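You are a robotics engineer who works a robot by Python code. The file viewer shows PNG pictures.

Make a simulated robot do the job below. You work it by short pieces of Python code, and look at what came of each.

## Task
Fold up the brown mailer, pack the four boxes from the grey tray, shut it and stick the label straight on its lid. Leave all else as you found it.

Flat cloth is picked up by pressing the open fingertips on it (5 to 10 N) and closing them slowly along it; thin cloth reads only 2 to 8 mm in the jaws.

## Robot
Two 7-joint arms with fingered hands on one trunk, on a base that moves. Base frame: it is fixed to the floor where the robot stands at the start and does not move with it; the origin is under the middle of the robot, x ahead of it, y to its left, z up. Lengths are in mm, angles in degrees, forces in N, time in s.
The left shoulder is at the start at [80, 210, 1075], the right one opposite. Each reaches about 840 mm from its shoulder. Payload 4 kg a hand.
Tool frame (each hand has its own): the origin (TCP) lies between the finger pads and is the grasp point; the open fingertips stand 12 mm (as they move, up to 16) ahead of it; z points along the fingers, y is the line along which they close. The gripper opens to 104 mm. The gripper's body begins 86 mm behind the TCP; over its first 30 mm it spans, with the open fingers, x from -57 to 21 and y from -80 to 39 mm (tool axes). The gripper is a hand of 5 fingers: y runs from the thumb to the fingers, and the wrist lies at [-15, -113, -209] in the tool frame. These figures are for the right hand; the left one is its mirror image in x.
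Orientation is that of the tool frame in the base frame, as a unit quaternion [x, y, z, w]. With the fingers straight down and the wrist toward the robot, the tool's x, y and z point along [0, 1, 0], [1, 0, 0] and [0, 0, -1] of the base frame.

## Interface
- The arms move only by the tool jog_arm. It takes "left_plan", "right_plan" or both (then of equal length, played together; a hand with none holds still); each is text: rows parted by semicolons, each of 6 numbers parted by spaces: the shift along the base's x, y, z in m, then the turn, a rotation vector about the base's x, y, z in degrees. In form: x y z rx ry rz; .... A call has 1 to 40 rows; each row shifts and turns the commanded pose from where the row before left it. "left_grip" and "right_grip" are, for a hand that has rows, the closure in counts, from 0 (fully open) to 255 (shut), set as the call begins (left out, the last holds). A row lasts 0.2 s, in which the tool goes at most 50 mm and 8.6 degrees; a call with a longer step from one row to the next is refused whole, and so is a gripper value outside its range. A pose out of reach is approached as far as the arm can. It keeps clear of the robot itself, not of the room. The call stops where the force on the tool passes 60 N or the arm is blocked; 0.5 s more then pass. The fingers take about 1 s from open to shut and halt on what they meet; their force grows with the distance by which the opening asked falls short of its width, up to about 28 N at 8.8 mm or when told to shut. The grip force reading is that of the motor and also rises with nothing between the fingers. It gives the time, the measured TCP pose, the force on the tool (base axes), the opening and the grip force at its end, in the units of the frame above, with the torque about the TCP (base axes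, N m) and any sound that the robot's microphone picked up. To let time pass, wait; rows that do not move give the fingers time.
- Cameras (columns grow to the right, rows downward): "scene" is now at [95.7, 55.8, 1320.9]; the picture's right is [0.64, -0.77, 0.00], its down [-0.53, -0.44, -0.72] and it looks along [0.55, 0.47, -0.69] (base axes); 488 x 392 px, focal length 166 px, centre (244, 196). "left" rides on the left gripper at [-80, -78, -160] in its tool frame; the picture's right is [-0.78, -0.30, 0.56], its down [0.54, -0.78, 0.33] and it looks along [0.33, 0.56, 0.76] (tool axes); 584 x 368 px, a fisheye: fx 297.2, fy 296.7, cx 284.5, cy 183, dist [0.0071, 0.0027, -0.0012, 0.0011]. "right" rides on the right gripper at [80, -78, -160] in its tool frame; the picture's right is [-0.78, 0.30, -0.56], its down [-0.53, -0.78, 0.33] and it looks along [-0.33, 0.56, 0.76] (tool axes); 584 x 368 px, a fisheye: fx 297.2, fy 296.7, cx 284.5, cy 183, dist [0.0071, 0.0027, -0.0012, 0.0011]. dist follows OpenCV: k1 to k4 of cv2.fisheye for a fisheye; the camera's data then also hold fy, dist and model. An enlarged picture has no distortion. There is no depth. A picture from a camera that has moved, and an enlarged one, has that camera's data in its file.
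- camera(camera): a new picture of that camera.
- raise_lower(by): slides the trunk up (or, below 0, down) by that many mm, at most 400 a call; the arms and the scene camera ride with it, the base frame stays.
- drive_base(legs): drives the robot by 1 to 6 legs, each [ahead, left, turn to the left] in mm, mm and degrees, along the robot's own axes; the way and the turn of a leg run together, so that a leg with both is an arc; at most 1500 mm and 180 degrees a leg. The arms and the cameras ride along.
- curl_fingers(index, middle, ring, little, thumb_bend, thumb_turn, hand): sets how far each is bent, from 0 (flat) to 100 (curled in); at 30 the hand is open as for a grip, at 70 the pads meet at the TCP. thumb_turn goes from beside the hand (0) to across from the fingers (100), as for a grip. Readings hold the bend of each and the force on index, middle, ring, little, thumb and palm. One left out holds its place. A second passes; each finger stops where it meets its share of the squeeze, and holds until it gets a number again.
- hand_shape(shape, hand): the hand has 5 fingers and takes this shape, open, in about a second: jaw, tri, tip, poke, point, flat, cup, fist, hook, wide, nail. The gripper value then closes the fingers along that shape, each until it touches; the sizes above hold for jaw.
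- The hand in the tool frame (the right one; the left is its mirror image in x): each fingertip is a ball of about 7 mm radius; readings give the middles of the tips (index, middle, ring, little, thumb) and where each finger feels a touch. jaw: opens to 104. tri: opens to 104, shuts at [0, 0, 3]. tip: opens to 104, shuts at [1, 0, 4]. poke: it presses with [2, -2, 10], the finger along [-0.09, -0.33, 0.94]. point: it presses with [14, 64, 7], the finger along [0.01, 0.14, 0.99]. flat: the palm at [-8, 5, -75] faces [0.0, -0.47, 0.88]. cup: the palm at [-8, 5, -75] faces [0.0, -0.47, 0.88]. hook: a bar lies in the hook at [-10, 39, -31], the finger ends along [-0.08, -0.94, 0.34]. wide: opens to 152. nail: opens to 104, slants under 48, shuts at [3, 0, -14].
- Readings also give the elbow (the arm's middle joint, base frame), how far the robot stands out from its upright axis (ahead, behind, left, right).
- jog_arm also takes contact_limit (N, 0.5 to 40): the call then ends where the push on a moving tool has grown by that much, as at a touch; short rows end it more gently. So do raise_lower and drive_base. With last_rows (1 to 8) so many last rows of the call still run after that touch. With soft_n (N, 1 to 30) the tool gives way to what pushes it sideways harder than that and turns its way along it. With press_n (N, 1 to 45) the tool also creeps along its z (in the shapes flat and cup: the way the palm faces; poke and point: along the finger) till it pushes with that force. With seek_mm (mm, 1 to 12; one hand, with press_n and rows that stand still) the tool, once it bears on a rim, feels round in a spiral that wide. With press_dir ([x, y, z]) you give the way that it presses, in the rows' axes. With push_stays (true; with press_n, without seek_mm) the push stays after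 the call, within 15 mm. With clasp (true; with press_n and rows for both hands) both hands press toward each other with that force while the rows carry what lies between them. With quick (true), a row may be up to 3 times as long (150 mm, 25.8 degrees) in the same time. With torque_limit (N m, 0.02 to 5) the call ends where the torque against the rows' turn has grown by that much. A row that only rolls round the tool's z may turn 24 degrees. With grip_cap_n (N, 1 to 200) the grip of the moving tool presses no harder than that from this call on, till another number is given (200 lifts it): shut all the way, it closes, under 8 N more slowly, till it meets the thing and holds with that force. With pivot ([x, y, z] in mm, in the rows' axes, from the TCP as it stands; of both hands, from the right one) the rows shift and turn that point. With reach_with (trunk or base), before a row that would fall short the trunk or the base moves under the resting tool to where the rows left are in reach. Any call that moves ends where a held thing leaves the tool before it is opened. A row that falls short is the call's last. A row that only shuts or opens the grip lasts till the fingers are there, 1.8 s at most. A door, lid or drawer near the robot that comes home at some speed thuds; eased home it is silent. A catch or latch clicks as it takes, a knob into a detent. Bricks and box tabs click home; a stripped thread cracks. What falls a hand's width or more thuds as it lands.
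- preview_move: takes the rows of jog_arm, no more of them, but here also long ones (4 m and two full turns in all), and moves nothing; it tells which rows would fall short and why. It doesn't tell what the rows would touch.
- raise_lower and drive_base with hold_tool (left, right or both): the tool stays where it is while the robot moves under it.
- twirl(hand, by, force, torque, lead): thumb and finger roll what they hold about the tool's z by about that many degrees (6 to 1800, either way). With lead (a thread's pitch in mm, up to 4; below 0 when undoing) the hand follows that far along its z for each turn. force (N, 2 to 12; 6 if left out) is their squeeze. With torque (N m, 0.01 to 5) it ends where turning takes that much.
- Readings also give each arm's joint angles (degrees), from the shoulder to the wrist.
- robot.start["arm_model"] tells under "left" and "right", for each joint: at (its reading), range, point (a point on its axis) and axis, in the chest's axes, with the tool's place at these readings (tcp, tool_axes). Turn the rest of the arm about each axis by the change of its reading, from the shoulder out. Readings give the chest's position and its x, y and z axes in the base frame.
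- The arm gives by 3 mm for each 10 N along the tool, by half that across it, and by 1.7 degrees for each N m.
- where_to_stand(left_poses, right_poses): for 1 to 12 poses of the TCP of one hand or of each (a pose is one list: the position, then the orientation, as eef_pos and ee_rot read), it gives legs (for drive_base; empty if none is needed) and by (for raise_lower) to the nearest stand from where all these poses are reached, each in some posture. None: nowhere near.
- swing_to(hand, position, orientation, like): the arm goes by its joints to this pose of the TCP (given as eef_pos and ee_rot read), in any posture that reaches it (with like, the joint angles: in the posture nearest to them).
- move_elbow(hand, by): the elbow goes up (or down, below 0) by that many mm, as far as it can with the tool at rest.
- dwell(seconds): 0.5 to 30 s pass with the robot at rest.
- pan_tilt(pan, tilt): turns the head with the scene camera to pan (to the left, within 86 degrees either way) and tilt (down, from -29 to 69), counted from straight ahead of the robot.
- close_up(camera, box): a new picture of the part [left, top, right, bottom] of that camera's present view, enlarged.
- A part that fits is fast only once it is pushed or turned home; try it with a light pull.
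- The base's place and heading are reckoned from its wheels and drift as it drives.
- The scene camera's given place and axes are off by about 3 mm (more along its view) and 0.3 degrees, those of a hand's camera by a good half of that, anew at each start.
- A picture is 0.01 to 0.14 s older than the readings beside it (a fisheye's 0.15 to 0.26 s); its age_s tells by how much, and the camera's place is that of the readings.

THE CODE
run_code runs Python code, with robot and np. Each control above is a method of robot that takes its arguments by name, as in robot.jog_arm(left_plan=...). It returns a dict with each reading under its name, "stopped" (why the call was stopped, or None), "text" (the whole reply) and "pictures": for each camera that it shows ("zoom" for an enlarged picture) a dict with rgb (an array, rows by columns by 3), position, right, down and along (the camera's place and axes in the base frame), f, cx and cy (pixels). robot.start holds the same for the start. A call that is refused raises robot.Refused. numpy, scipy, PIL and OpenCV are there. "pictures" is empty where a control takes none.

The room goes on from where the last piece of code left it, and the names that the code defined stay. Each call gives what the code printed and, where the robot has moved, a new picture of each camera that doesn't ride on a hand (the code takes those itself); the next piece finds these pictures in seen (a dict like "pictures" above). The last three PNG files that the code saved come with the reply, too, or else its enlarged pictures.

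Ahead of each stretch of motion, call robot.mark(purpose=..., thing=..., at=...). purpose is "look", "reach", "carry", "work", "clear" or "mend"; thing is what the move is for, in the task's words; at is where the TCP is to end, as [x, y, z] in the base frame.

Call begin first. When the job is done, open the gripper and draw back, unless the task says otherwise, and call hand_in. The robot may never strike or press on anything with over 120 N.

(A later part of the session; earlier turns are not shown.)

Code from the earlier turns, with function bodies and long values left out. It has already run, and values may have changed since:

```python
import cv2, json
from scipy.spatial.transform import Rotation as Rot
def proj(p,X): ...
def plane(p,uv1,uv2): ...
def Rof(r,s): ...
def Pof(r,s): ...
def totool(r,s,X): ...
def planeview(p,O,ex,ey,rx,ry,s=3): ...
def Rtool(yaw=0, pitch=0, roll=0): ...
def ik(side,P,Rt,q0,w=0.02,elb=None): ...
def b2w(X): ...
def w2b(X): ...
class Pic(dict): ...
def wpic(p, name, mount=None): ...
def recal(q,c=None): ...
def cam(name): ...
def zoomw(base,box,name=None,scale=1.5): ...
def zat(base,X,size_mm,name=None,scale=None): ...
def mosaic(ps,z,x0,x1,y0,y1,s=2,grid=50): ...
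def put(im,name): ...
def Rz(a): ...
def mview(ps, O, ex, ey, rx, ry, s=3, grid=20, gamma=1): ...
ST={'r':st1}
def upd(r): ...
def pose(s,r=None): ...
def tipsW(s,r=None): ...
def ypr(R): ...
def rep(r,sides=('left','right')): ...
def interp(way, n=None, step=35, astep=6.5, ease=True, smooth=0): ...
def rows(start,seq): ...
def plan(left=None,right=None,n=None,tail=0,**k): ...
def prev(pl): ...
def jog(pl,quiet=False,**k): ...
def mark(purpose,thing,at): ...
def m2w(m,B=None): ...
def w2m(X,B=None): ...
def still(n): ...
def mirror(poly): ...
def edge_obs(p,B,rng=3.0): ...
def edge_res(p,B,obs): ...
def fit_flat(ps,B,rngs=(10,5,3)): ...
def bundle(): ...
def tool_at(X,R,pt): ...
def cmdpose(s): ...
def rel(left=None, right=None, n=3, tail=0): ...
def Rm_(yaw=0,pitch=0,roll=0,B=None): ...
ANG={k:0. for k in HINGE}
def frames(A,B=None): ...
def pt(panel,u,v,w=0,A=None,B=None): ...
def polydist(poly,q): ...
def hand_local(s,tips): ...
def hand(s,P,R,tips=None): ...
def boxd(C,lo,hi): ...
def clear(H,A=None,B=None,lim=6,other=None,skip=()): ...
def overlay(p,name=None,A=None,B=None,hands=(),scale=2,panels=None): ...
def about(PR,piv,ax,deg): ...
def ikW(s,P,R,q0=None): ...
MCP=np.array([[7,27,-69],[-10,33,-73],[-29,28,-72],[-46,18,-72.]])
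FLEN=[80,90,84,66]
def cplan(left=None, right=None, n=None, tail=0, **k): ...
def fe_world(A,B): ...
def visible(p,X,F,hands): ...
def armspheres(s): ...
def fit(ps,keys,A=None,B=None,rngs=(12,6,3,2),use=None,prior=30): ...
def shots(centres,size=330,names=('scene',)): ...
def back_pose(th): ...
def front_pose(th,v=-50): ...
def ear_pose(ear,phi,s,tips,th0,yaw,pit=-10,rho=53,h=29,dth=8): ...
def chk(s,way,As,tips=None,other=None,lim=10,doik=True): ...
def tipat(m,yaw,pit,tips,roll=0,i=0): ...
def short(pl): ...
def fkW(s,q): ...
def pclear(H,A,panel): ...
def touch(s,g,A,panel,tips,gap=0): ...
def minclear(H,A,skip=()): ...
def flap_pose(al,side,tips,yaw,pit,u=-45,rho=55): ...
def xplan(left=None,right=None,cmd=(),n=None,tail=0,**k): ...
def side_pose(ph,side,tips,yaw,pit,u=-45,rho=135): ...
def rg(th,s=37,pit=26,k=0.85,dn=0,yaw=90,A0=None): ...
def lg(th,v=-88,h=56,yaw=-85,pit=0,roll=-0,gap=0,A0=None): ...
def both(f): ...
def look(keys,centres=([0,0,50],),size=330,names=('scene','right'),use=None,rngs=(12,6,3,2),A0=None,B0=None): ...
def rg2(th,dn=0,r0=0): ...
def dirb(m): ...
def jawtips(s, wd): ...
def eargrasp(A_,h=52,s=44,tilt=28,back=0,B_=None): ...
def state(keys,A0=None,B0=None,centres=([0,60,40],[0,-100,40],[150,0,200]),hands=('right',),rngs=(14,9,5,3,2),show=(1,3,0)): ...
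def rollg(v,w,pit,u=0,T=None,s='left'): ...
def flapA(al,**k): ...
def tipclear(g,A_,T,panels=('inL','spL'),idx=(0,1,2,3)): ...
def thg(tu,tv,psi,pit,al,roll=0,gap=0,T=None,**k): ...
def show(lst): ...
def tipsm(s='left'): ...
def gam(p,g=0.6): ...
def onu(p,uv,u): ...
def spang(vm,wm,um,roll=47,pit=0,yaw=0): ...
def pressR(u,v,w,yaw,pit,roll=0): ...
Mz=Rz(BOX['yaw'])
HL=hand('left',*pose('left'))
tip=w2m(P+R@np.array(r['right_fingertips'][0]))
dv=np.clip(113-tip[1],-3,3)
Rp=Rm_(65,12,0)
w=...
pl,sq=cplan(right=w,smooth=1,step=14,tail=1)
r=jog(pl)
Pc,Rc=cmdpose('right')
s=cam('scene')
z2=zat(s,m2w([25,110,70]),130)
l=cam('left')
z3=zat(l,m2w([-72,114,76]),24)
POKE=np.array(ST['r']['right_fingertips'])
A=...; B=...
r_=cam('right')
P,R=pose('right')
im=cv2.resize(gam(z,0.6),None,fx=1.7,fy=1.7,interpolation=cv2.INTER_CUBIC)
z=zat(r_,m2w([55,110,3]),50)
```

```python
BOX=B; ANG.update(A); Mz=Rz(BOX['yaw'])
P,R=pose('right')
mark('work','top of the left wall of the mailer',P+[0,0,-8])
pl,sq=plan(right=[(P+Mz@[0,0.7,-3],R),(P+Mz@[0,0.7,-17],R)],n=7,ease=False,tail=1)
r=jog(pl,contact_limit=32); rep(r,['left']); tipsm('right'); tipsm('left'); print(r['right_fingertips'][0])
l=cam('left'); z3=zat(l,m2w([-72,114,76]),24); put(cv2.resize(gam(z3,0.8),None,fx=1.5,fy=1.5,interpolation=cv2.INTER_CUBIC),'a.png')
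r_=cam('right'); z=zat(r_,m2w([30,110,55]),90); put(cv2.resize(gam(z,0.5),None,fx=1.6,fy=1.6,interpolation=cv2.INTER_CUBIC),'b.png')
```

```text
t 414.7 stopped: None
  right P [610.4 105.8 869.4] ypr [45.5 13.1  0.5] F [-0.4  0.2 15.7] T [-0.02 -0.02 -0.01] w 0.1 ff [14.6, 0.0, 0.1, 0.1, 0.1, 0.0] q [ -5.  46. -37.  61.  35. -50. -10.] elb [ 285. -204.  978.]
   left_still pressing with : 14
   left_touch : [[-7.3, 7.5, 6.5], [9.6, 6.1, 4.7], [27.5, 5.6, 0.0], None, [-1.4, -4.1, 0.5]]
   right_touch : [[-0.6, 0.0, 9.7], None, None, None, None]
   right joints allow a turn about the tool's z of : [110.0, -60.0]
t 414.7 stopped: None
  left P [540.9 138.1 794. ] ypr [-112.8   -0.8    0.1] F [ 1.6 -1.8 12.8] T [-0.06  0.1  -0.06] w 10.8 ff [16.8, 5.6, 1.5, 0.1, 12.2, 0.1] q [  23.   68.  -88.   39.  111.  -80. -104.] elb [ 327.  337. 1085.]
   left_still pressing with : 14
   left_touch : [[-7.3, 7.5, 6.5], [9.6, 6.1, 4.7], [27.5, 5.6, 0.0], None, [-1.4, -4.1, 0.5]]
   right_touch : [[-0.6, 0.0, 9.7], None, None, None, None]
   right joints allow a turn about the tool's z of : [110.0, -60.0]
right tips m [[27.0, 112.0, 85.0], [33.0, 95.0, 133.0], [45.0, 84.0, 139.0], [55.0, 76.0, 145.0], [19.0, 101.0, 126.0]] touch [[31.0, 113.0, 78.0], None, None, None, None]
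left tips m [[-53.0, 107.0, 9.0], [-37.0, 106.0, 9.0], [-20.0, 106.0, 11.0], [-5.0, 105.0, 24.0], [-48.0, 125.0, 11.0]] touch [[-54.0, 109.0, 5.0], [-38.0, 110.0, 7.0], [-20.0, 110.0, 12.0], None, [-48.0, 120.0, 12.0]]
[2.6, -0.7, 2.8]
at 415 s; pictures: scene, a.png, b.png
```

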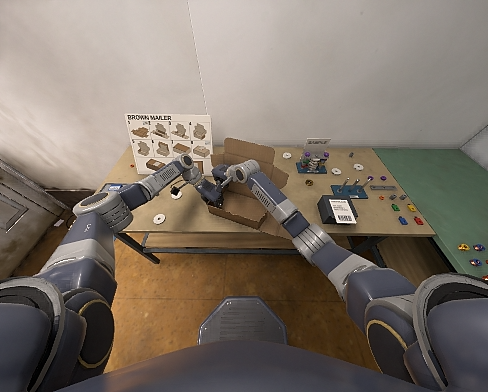

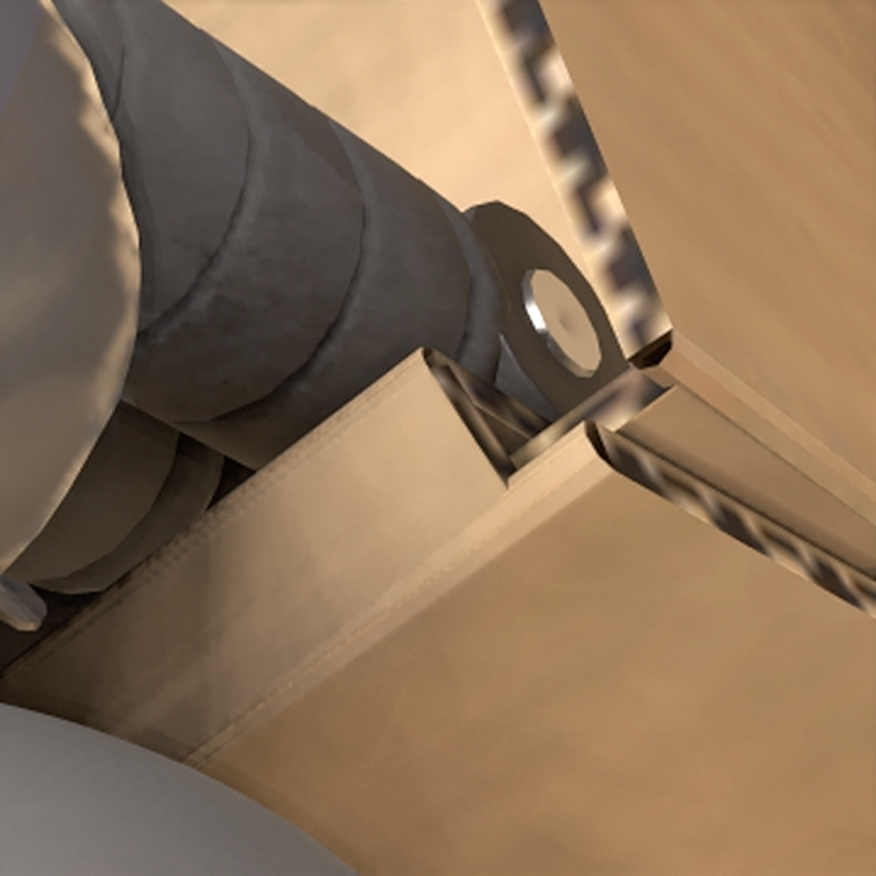

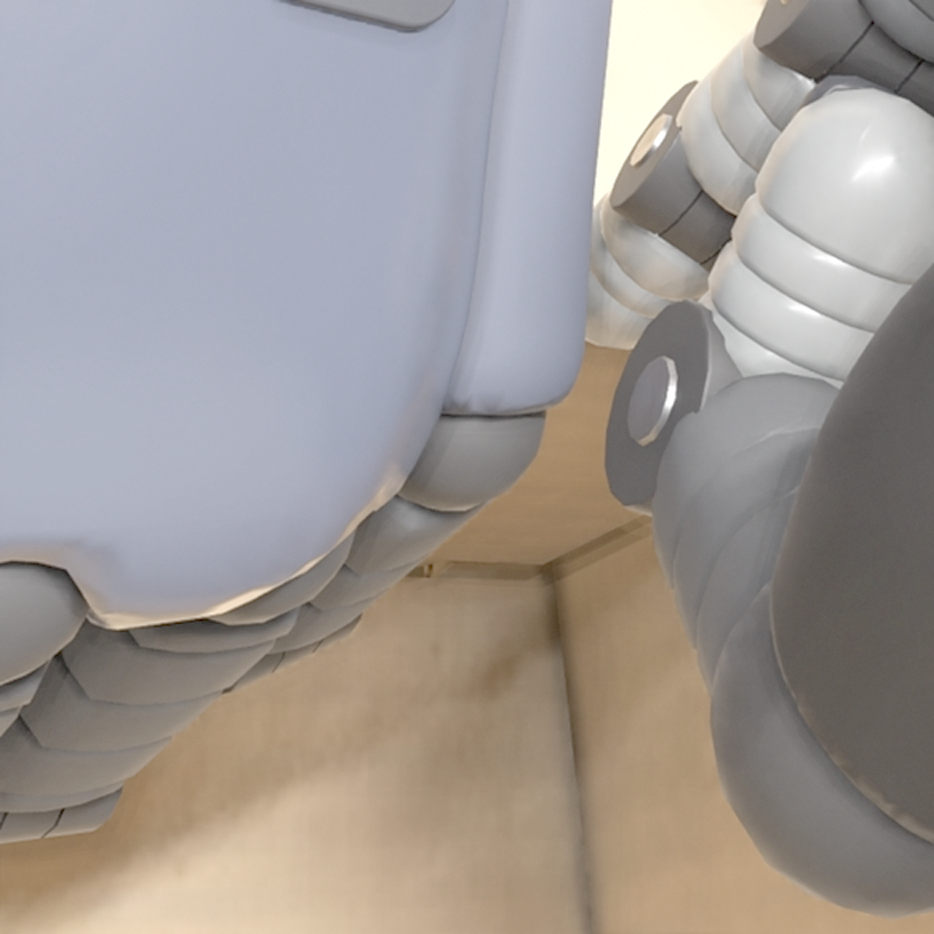

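```python
Pc,Rc=cmdpose('right')
pl,sq=cplan(right=[(Pc+Mz@[0,-1.5,-14],Rc)],n=6,ease=False,tail=1)
r=jog(pl,contact_limit=24); rep(r,['left']); tipsm('right'); tipsm('left'); print(r['right_fingertips'][0])
l=cam('left'); z3=zat(l,m2w([-72,114,76]),24); put(cv2.resize(gam(z3,0.8),None,fx=1.5,fy=1.5,interpolation=cv2.INTER_CUBIC),'a.png')
r_=cam('right'); z=zat(r_,m2w([55,110,3]),50); put(cv2.resize(gam(z,0.45),None,fx=1.5,fy=1.5,interpolation=cv2.INTER_CUBIC),'b.png')
z=zat(r_,m2w([-68,114,70]),45); put(cv2.resize(gam(z,0.6),None,fx=1.5,fy=1.5,interpolation=cv2.INTER_CUBIC),'c.png')
```

```text
t 416.6 stopped: None
  right P [610.2 105.6 848.2] ypr [45.7 12.5  0.5] F [4.  5.9 2.9] T [-0.01  0.02 -0.01] w 0.1 ff [7.3, 0.0, 0.1, 0.0, 0.0, 0.1] q [ -5.  45. -38.  59.  35. -48. -12.] elb [ 280. -204.  976.]
   left_still pressing with : 14
   left_touch : [[-7.2, 8.0, 6.6], [8.9, 7.5, 5.7], [26.9, 6.0, -0.2], [43.4, 6.4, -12.1], [-2.1, -4.7, 1.8]]
   right_touch : [[-0.4, 4.7, -1.4], None, None, None, None]
   right joints allow a turn about the tool's z of : [110.0, -60.0]
t 416.6 stopped: None
  left P [540.8 137.9 794.3] ypr [-113.2   -0.8   -0.1] F [-2.2 -4.  13.4] T [-0.02  0.08 -0.17] w 9.8 ff [13.8, 8.6, 2.1, 1.0, 10.9, 0.1] q [  23.   68.  -88.   40.  111.  -80. -104.] elb [ 324.  340. 1082.]
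   left_still pressing with : 14
   left_touch : [[-7.2, 8.0, 6.6], [8.9, 7.5, 5.7], [26.9, 6.0, -0.2], [43.4, 6.4, -12.1], [-2.1, -4.7, 1.8]]
   right_touch : [[-0.4, 4.7, -1.4], None, None, None, None]
   right joints allow a turn about the tool's z of : [110.0, -60.0]
right tips m [[32.0, 120.0, 63.0], [33.0, 95.0, 112.0], [45.0, 85.0, 118.0], [55.0, 76.0, 125.0], [19.0, 101.0, 105.0]] touch [[31.0, 115.0, 69.0], None, None, None, None]
left tips m [[-53.0, 106.0, 9.0], [-36.0, 105.0, 9.0], [-20.0, 104.0, 13.0], [-5.0, 103.0, 25.0], [-48.0, 124.0, 11.0]] touch [[-54.0, 108.0, 6.0], [-38.0, 108.0, 6.0], [-20.0, 109.0, 12.0], [-4.0, 108.0, 24.0], [-49.0, 120.0, 11.0]]
[0.8, 8.0, 5.2]
at 417 s; pictures: scene, a.png, b.png, c.png
```

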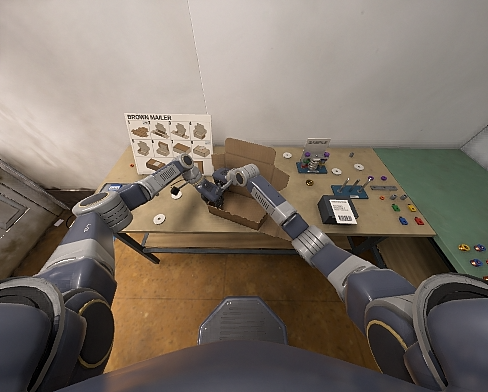

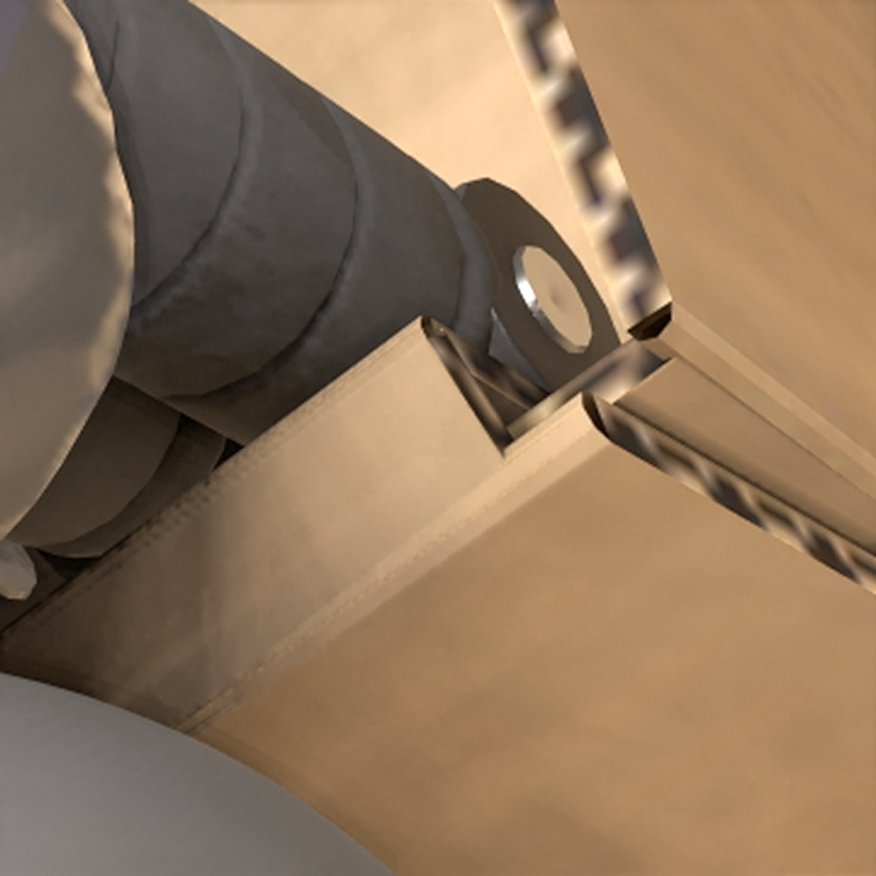

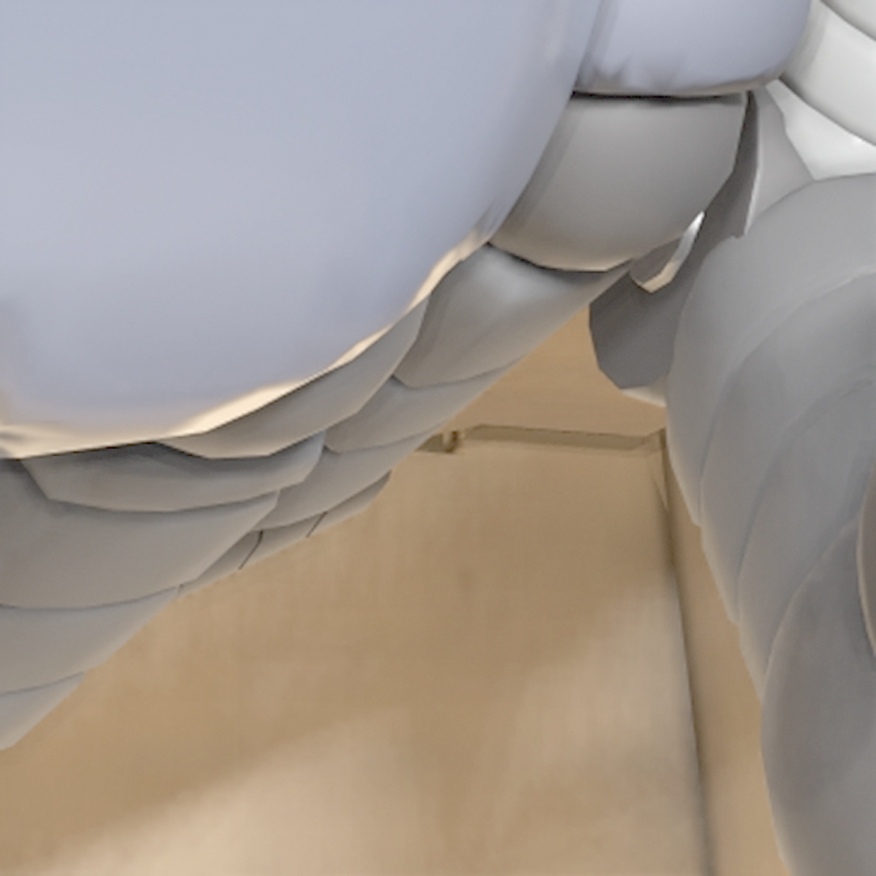

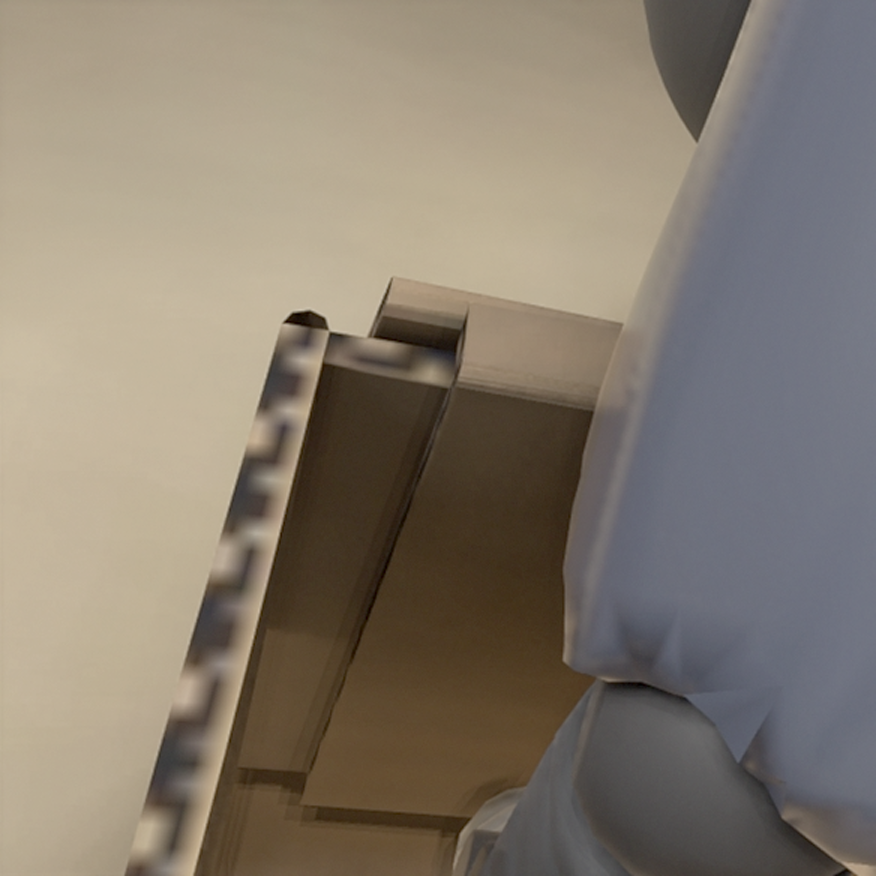

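```python
print(MCP,FLEN)
HL=hand('left',*pose('left'))
for u in (30,34,38):
  for yw,pit,ro in ((65,12,0),(65,-2,0),(55,-2,0),(75,-2,0),(55,-2,5),(65,-6,0)):
    g=tool_at(m2w([u,113,84]),Rm_(yw,pit,ro),POKE[0])
    print(u,yw,pit,ro,clear(hand('right',*g,tips=POKE),other=HL,lim=25,skip=('spL','inL','outL','earBL','earFL','tuck')),np.round(w2m(g[0]+g[1]@MCP[0])-[u,113,84]))
print(np.round(ikW('right',*tool_at(m2w([34,113,84]),Rm_(65,-2,0),POKE[0]))[0]))
```

```text
[[  7.  27. -69.]
 [-10.  33. -73.]
 [-29.  28. -72.]
 [-46.  18. -72.]] [80, 90, 84, 66]
30 65 12 0 lid:palm 2; dustL:little 7; other:thumb 9; [ 1. 13. 76.]
30 65 -2 0 lid:palm -6; dustL:palm -7; other:thumb 11; [ 9. 29. 71.]
30 55 -2 0 lid:little -5; dustL:little -3; other:thumb 8; [14. 27. 71.]
30 75 -2 0 lid:palm -2; dustL:palm -7; other:thumb 15; [ 4. 30. 71.]
30 55 -2 5 lid:palm -11; dustL:palm -3; other:thumb 11; [19. 24. 71.]
30 65 -6 0 lid:palm -6; dustL:palm -9; other:thumb 12; [11. 34. 69.]
34 65 12 0 lid:palm -2; dustL:little 4; other:thumb 10; [ 1. 13. 76.]
34 65 -2 0 lid:palm -10; dustL:palm -11; other:thumb 13; [ 9. 29. 71.]
34 55 -2 0 lid:little -9; dustL:little -6; other:thumb 10; [14. 27. 71.]
34 75 -2 0 lid:palm -6; dustL:palm -11; other:thumb 17; [ 4. 30. 71.]
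34 55 -2 5 lid:palm -11; dustL:palm -7; other:thumb 13; [19. 24. 71.]
34 65 -6 0 lid:palm -9; dustL:palm -13; other:thumb 14; [11. 34. 69.]
38 65 12 0 lid:palm -6; dustL:little 3; other:thumb 12; [ 1. 13. 76.]
38 65 -2 0 lid:palm -12; dustL:palm -11; other:thumb 15; [ 9. 29. 71.]
38 55 -2 0 lid:palm -13; dustL:palm -5; other:thumb 12; [14. 27. 71.]
38 75 -2 0 lid:palm -9; dustL:palm -12; other:thumb 19; [ 4. 30. 71.]
38 55 -2 5 lid:palm -12; dustL:palm -11; other:thumb 15; [19. 24. 71.]
38 65 -6 0 lid:palm -11; dustL:palm -12; other:thumb 16; [11. 34. 69.]
[-11.  59. -40.  46.  37. -62.  -5.]
at 417 s; pictures: none, as the robot has not moved
```

```python
def pokeR(yaw,extra=1.0,s='right'):
    fa=np.array([-0.09 if s=='right' else 0.09,-0.33,0.94]); fa/=np.linalg.norm(fa)
    R0=Rm_(yaw,19.4,0); d=R0@fa; axv=np.cross(d,[0,0,-1.]); R1=Rot.from_rotvec(axv/np.linalg.norm(axv)*np.arcsin(np.linalg.norm(axv))).as_matrix()@R0
    return R1@Rot.from_euler('x',-extra,degrees=True).as_matrix()
Rp=pokeR(68); print(np.round(ypr(Rp),1),np.round(ypr(pokeR(68,0)),1),np.round(Mz.T@Rp@(MCP[0]-POKE[0]),1))
Pc,Rc=cmdpose('right'); print('cmd tip',np.round(w2m(Pc+Rc@POKE[0]),1))
w=[tool_at(m2w([30,122,74]),Rc,POKE[0]),tool_at(m2w([31,121,93]),Rm_(66,15,-2),POKE[0]),tool_at(m2w([31,114,95]),Rp,POKE[0]),tool_at(m2w([31,110.5,90]),Rp,POKE[0])]
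pl,sq=cplan(right=w,smooth=1,step=14,tail=1)
for i,g in enumerate(sq['right']): print(i,np.round(w2m(g[0]+g[1]@POKE[0])),clear(hand('right',*g,tips=POKE),other=HL,lim=10))
mark('mend','top of the left wall of the mailer',w[-1][0])
r=jog(pl); print(r['right_fingertips'][0])
ps,A,B=state(['x','y','yaw','front','back','lid','earFR','earBR'],hands=('right','left'),show=())
r_=cam('right'); z=zat(r_,m2w([25,112,78]),60); im=cv2.resize(gam(z,0.6),None,fx=1.7,fy=1.7,interpolation=cv2.INTER_CUBIC)
P,R=pose('right'); tp=np.array(r['right_fingertips'][0])
for X,c in [(m2w([u,112.4,79.2],B),(0,255,255)) for u in range(0,76,4)]+[(m2w([u,118.3,75.8],B),(255,255,0)) for u in range(0,76,4)]+[(P+R@tp,(255,0,0))]:
    uv=proj(z,X)*1.7; cv2.circle(im,(int(uv[0]),int(uv[1])),3,c,-1)
put(im,'a.png'); print(w2m(r_['position'],B),w2m(P+R@tp,B))
z=zat(r_,m2w([45,110,3]),60); put(cv2.resize(gam(z,0.45),None,fx=1.7,fy=1.7,interpolation=cv2.INTER_CUBIC),'c.png')
```

```text
[46.4 20.3  5.2] [46.4 19.3  5.2] [ 2.7 -0.  77. ]
cmd tip [ 26.4 109.9  59.5]
0 [ 27. 114.  62.] lid:palm 0; dustL:little 4; earBL:index_tip -7; outL:index -8; spL:index -5; inL:index_tip -5; other:thumb -6;
1 [ 30. 121.  70.] lid:palm -1; dustL:little -0; earBL:index_tip -2; outL:index_tip -4; spL:index_tip -2; inL:index_tip 2; other:thumb -4;
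2 [ 30. 122.  82.] lid:palm 2; dustL:little 2; earBL:index_tip 5; outL:index_tip 1; spL:index_tip 1; inL:index_tip 4; other:thumb 3;
3 [ 31. 121.  93.] lid:palm 5; dustL:little 7; other:thumb 10;
4 [ 31. 118.  94.] lid:palm 1; dustL:little 8; other:thumb 15;
5 [ 31. 113.  94.] lid:palm -2; spL:index_tip 9; inL:index_tip 9; other:index_tip 15;
6 [ 31. 111.  90.] lid:palm -2; outL:index_tip 9; spL:index_tip 5; inL:index_tip 5; other:index_tip 14;
7 [ 31. 111.  90.] lid:palm -2; outL:index_tip 9; spL:index_tip 5; inL:index_tip 5; other:index_tip 14;
t 418.4 stopped: None
  right P [614.9 102.3 873. ] ypr [45.2 20.1  5.5] F [-0.8  1.6  0.2] T [-0.03 -0.05 -0.04] w 0.1 ff [0.0, 0.0, 0.1, 1.0, 0.0, 0.0] q [ -2.  42. -35.  64.  42. -44. -16.] elb [ 267. -215.  965.]
   left_still pressing with : 14
   left_touch : [[-7.0, 8.6, 6.4], [10.0, 5.8, 5.6], [26.8, 4.9, 0.3], [43.2, 5.0, -11.8], [-1.4, -3.8, 1.6]]
   right_touch : [None, None, None, [-53.0, 18.3, -43.6], None]
   right joints allow a turn about the tool's z of : [130.0, -70.0]
[2.4, 0.2, 3.0]
fit: c [540.2  12.7 782. ] yaw -22.70 {'front': 86.7, 'back': 86.7, 'lid': -3.6, 'earFR': 76.1, 'earBR': 52.3} med 0.32 {'front': 80, 'tuck': 40, 'dustL': 18, 'earFL': 6, 'outL': 18, 'inL': 7, 'base': 22, 'dustR': 31, 'earFR': 43, 'earBR': 23, 'outR': 18, 'inR': 10}
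L base:index_tip 2; earFL:thumb_tip 1; earBL:little_tip 7; outL:thumb_tip -3; spL:palm 2; inL:index_tip -2; table:index_tip 3; | R lid:palm -0; earBL:index_tip 9; outL:index_tip 7; spL:index_tip 3; inL:index_tip 3;
[-77.167  19.314 221.787] [ 32.403 113.629  88.494]
at 418 s; pictures: scene, a.png, c.png
```

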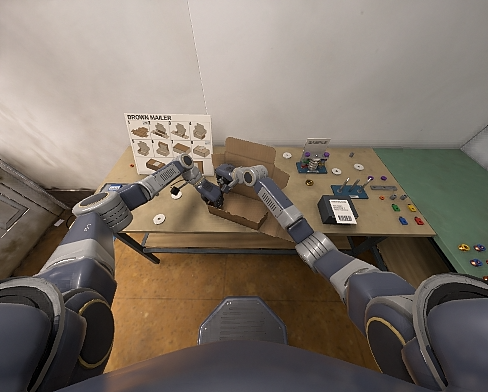

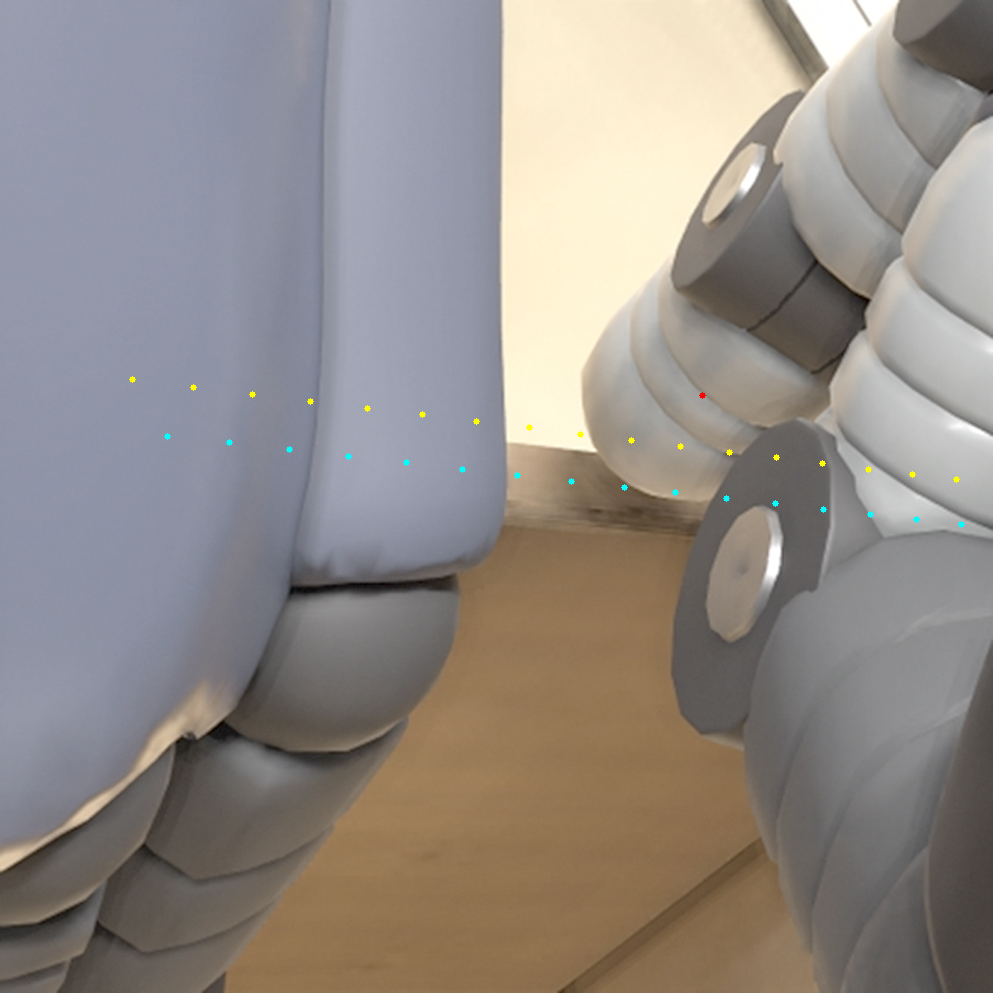

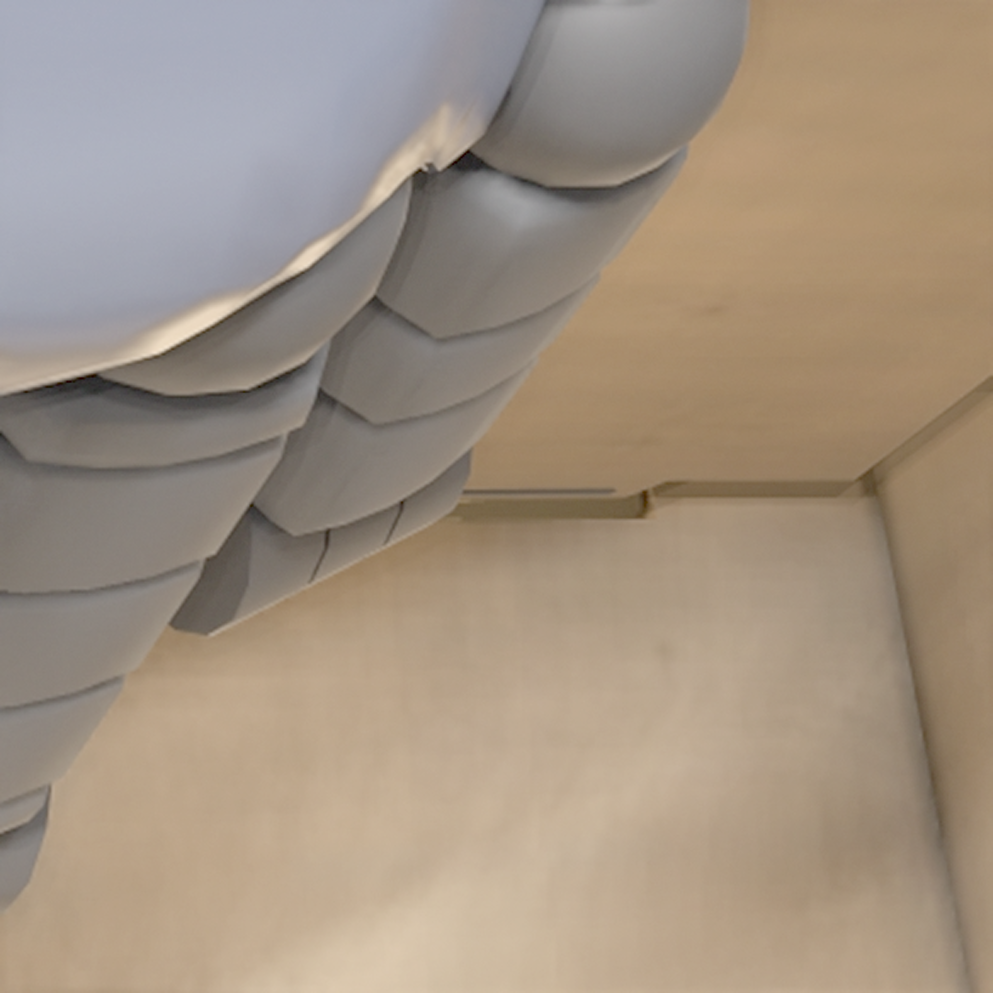

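```python
BOX={'c':B['c']+Rz(B['yaw'])@[0,-1.5,0],'yaw':B['yaw']}; ANG.update(A); Mz=Rz(BOX['yaw'])
Pc,Rc=cmdpose('right')
mark('work','top of the left wall of the mailer',Pc+[0,0,-8])
pl,sq=cplan(right=[(Pc+Mz@[-1.5,-4.3,0],Rc),(Pc+Mz@[-1.5,-4.5,-4],Rc),(Pc+Mz@[-1.5,-5.5,-20],Rc)],n=9,ease=False,tail=1)
r=jog(pl,contact_limit=26); rep(r,['left']); tipsm('right'); print(r['right_fingertips'][0])
r_=cam('right'); z=zat(r_,m2w([25,112,78]),60); put(cv2.resize(gam(z,0.6),None,fx=1.5,fy=1.5,interpolation=cv2.INTER_CUBIC),'a.png')
z=zat(r_,m2w([45,110,3]),60); put(cv2.resize(gam(z,0.45),None,fx=1.7,fy=1.7,interpolation=cv2.INTER_CUBIC),'b.png')
l=cam('left'); z3=zat(l,m2w([-72,114,76]),24); put(cv2.resize(gam(z3,0.8),None,fx=1.5,fy=1.5,interpolation=cv2.INTER_CUBIC),'c.png')
```

```text
t 420.6 stopped: None
  right P [612.3  98.4 869.7] ypr [45.3 21.5  5.3] F [-3.1  0.8 18.6] T [ 0.09 -0.12  0.03] w 0.1 ff [18.1, 0.0, 0.0, 0.6, 0.1, 0.1] q [ -1.  40. -35.  64.  42. -43. -18.] elb [ 259. -215.  957.]
   left_still pressing with : 14
   left_touch : [[-7.4, 6.9, 6.6], [10.1, 5.7, 4.9], [27.1, 5.2, 0.1], [43.7, 5.3, -12.1], [-0.6, -3.2, 1.8]]
   right_touch : [[-2.0, 2.9, 9.5], None, None, [-54.5, 18.4, -43.5], None]
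   right joints allow a turn about the tool's z of : [130.0, -70.0]
t 420.6 stopped: None
  left P [540.6 137.9 794.2] ypr [-112.9   -0.9    0.1] F [ 2.6 -2.3 12.2] T [-0.02  0.11 -0.09] w 10.1 ff [17.3, 5.8, 1.0, 1.0, 12.4, 0.1] q [  23.   68.  -88.   39.  111.  -80. -104.] elb [ 328.  340. 1084.]
   left_still pressing with : 14
   left_touch : [[-7.4, 6.9, 6.6], [10.1, 5.7, 4.9], [27.1, 5.2, 0.1], [43.7, 5.3, -12.1], [-0.6, -3.2, 1.8]]
   right_touch : [[-2.0, 2.9, 9.5], None, None, [-54.5, 18.4, -43.5], None]
   right joints allow a turn about the tool's z of : [130.0, -70.0]
right tips m [[32.0, 111.0, 86.0], [38.0, 84.0, 129.0], [51.0, 73.0, 133.0], [61.0, 64.0, 139.0], [24.0, 92.0, 125.0]] touch [[37.0, 114.0, 80.0], None, None, [88.0, 87.0, 130.0], None]
[1.9, 1.0, 2.9]
at 421 s; pictures: scene, a.png, b.png, c.png
```

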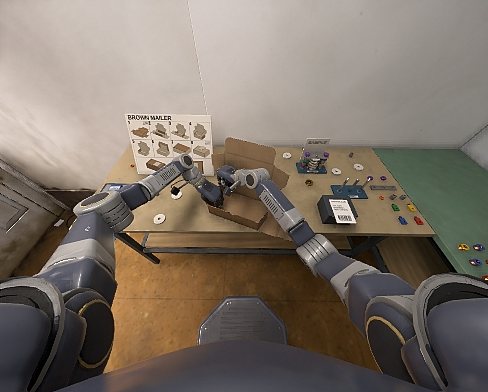

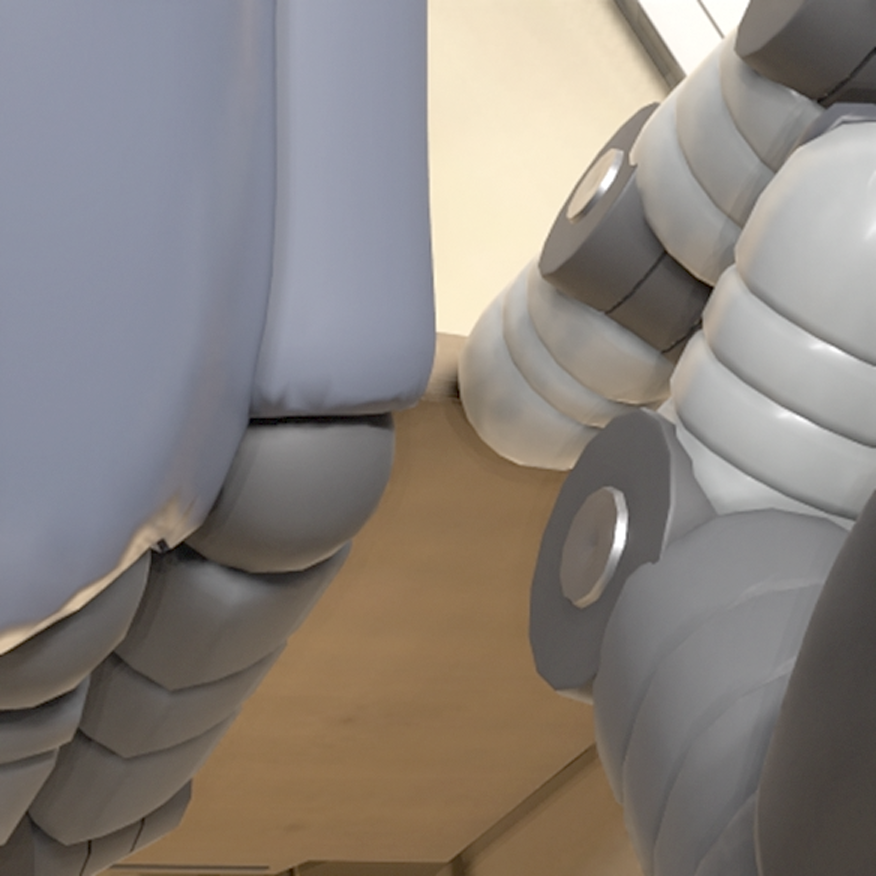

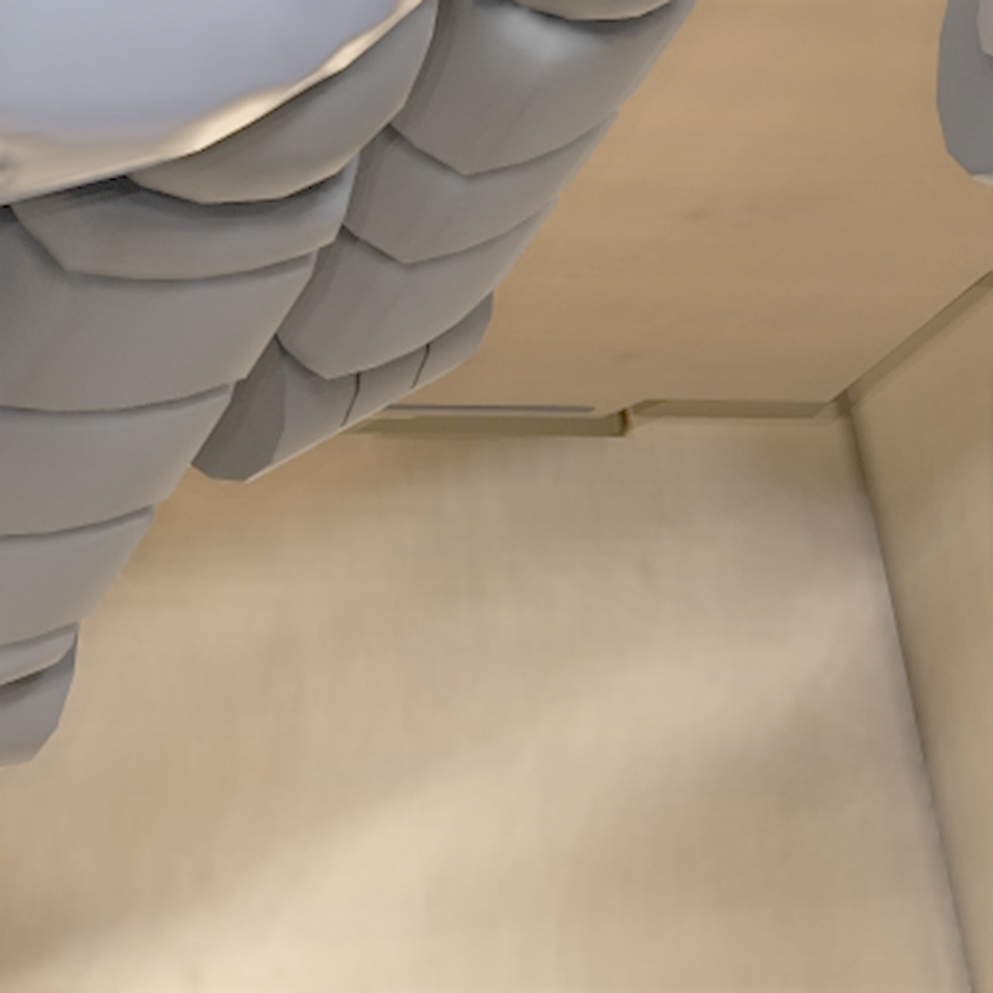

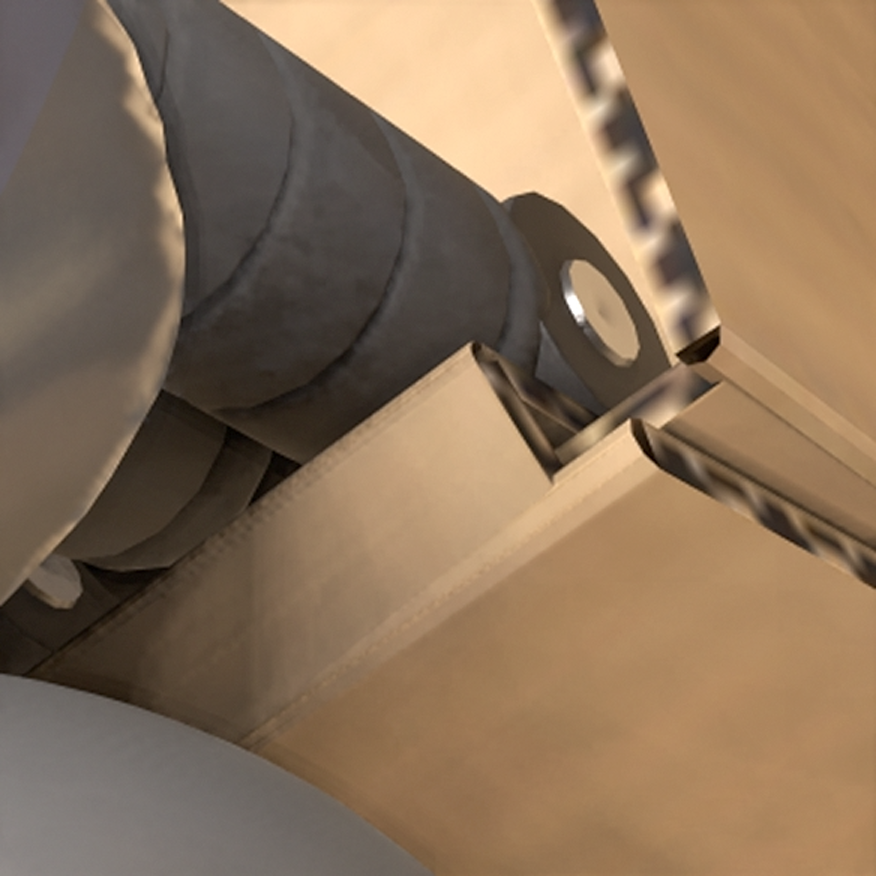

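```python
Pc,Rc=cmdpose('right')
pl,sq=cplan(right=[(Pc+Mz@[0,-1.0,-15],Rc)],n=5,ease=False,tail=1)
r=jog(pl,contact_limit=22); rep(r,['left']); tipsm('right'); print(r['right_fingertips'][0])
r_=cam('right'); z=zat(r_,m2w([25,112,78]),60); put(cv2.resize(gam(z,0.6),None,fx=1.5,fy=1.5,interpolation=cv2.INTER_CUBIC),'a.png')
z=zat(r_,m2w([45,110,3]),60); put(cv2.resize(gam(z,0.45),None,fx=1.7,fy=1.7,interpolation=cv2.INTER_CUBIC),'b.png')
l=cam('left'); z3=zat(l,m2w([-72,114,76]),24); put(cv2.resize(gam(z3,0.8),None,fx=1.5,fy=1.5,interpolation=cv2.INTER_CUBIC),'c.png')
```

```text
t 422.3 stopped: None
  right P [610.8  97.2 866.8] ypr [45.3 22.8  5.3] F [-5.  -0.3 35.1] T [ 0.15 -0.18 -0.03] w 0.1 ff [35.2, 0.0, 0.0, 0.6, 0.0, 0.1] q [ -1.  40. -35.  64.  44. -41. -19.] elb [ 256. -217.  954.]
   left_still pressing with : 14
   left_touch : [[-8.2, 9.3, 7.5], [9.2, 6.2, 7.1], [27.7, 4.9, -0.3], [43.2, 5.4, -11.7], [-1.5, -3.7, 1.9]]
   right_touch : [[-1.4, 2.7, 9.1], None, None, [-53.9, 17.6, -43.5], None]
   right joints allow a turn about the tool's z of : [130.0, -60.0]
   heard : click, click
t 422.3 stopped: None
  left P [540.5 137.9 794.2] ypr [-112.8   -1.     0.3] F [ 4.6 -2.1 14.4] T [-0.04  0.18 -0.09] w 10.0 ff [22.9, 7.0, 0.6, 1.2, 12.7, 0.1] q [  23.   68.  -88.   38.  111.  -80. -104.] elb [ 330.  340. 1083.]
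   left_still pressing with : 14
   left_touch : [[-8.2, 9.3, 7.5], [9.2, 6.2, 7.1], [27.7, 4.9, -0.3], [43.2, 5.4, -11.7], [-1.5, -3.7, 1.9]]
   right_touch : [[-1.4, 2.7, 9.1], None, None, [-53.9, 17.6, -43.5], None]
   right joints allow a turn about the tool's z of : [130.0, -60.0]
   heard : click, click
right tips m [[29.0, 108.0, 82.0], [37.0, 82.0, 126.0], [49.0, 71.0, 130.0], [59.0, 62.0, 135.0], [23.0, 89.0, 121.0]] touch [[36.0, 112.0, 77.0], None, None, [86.0, 84.0, 127.0], None]
[3.2, -1.4, 2.8]
at 422 s; pictures: scene, a.png, b.png, c.png
```

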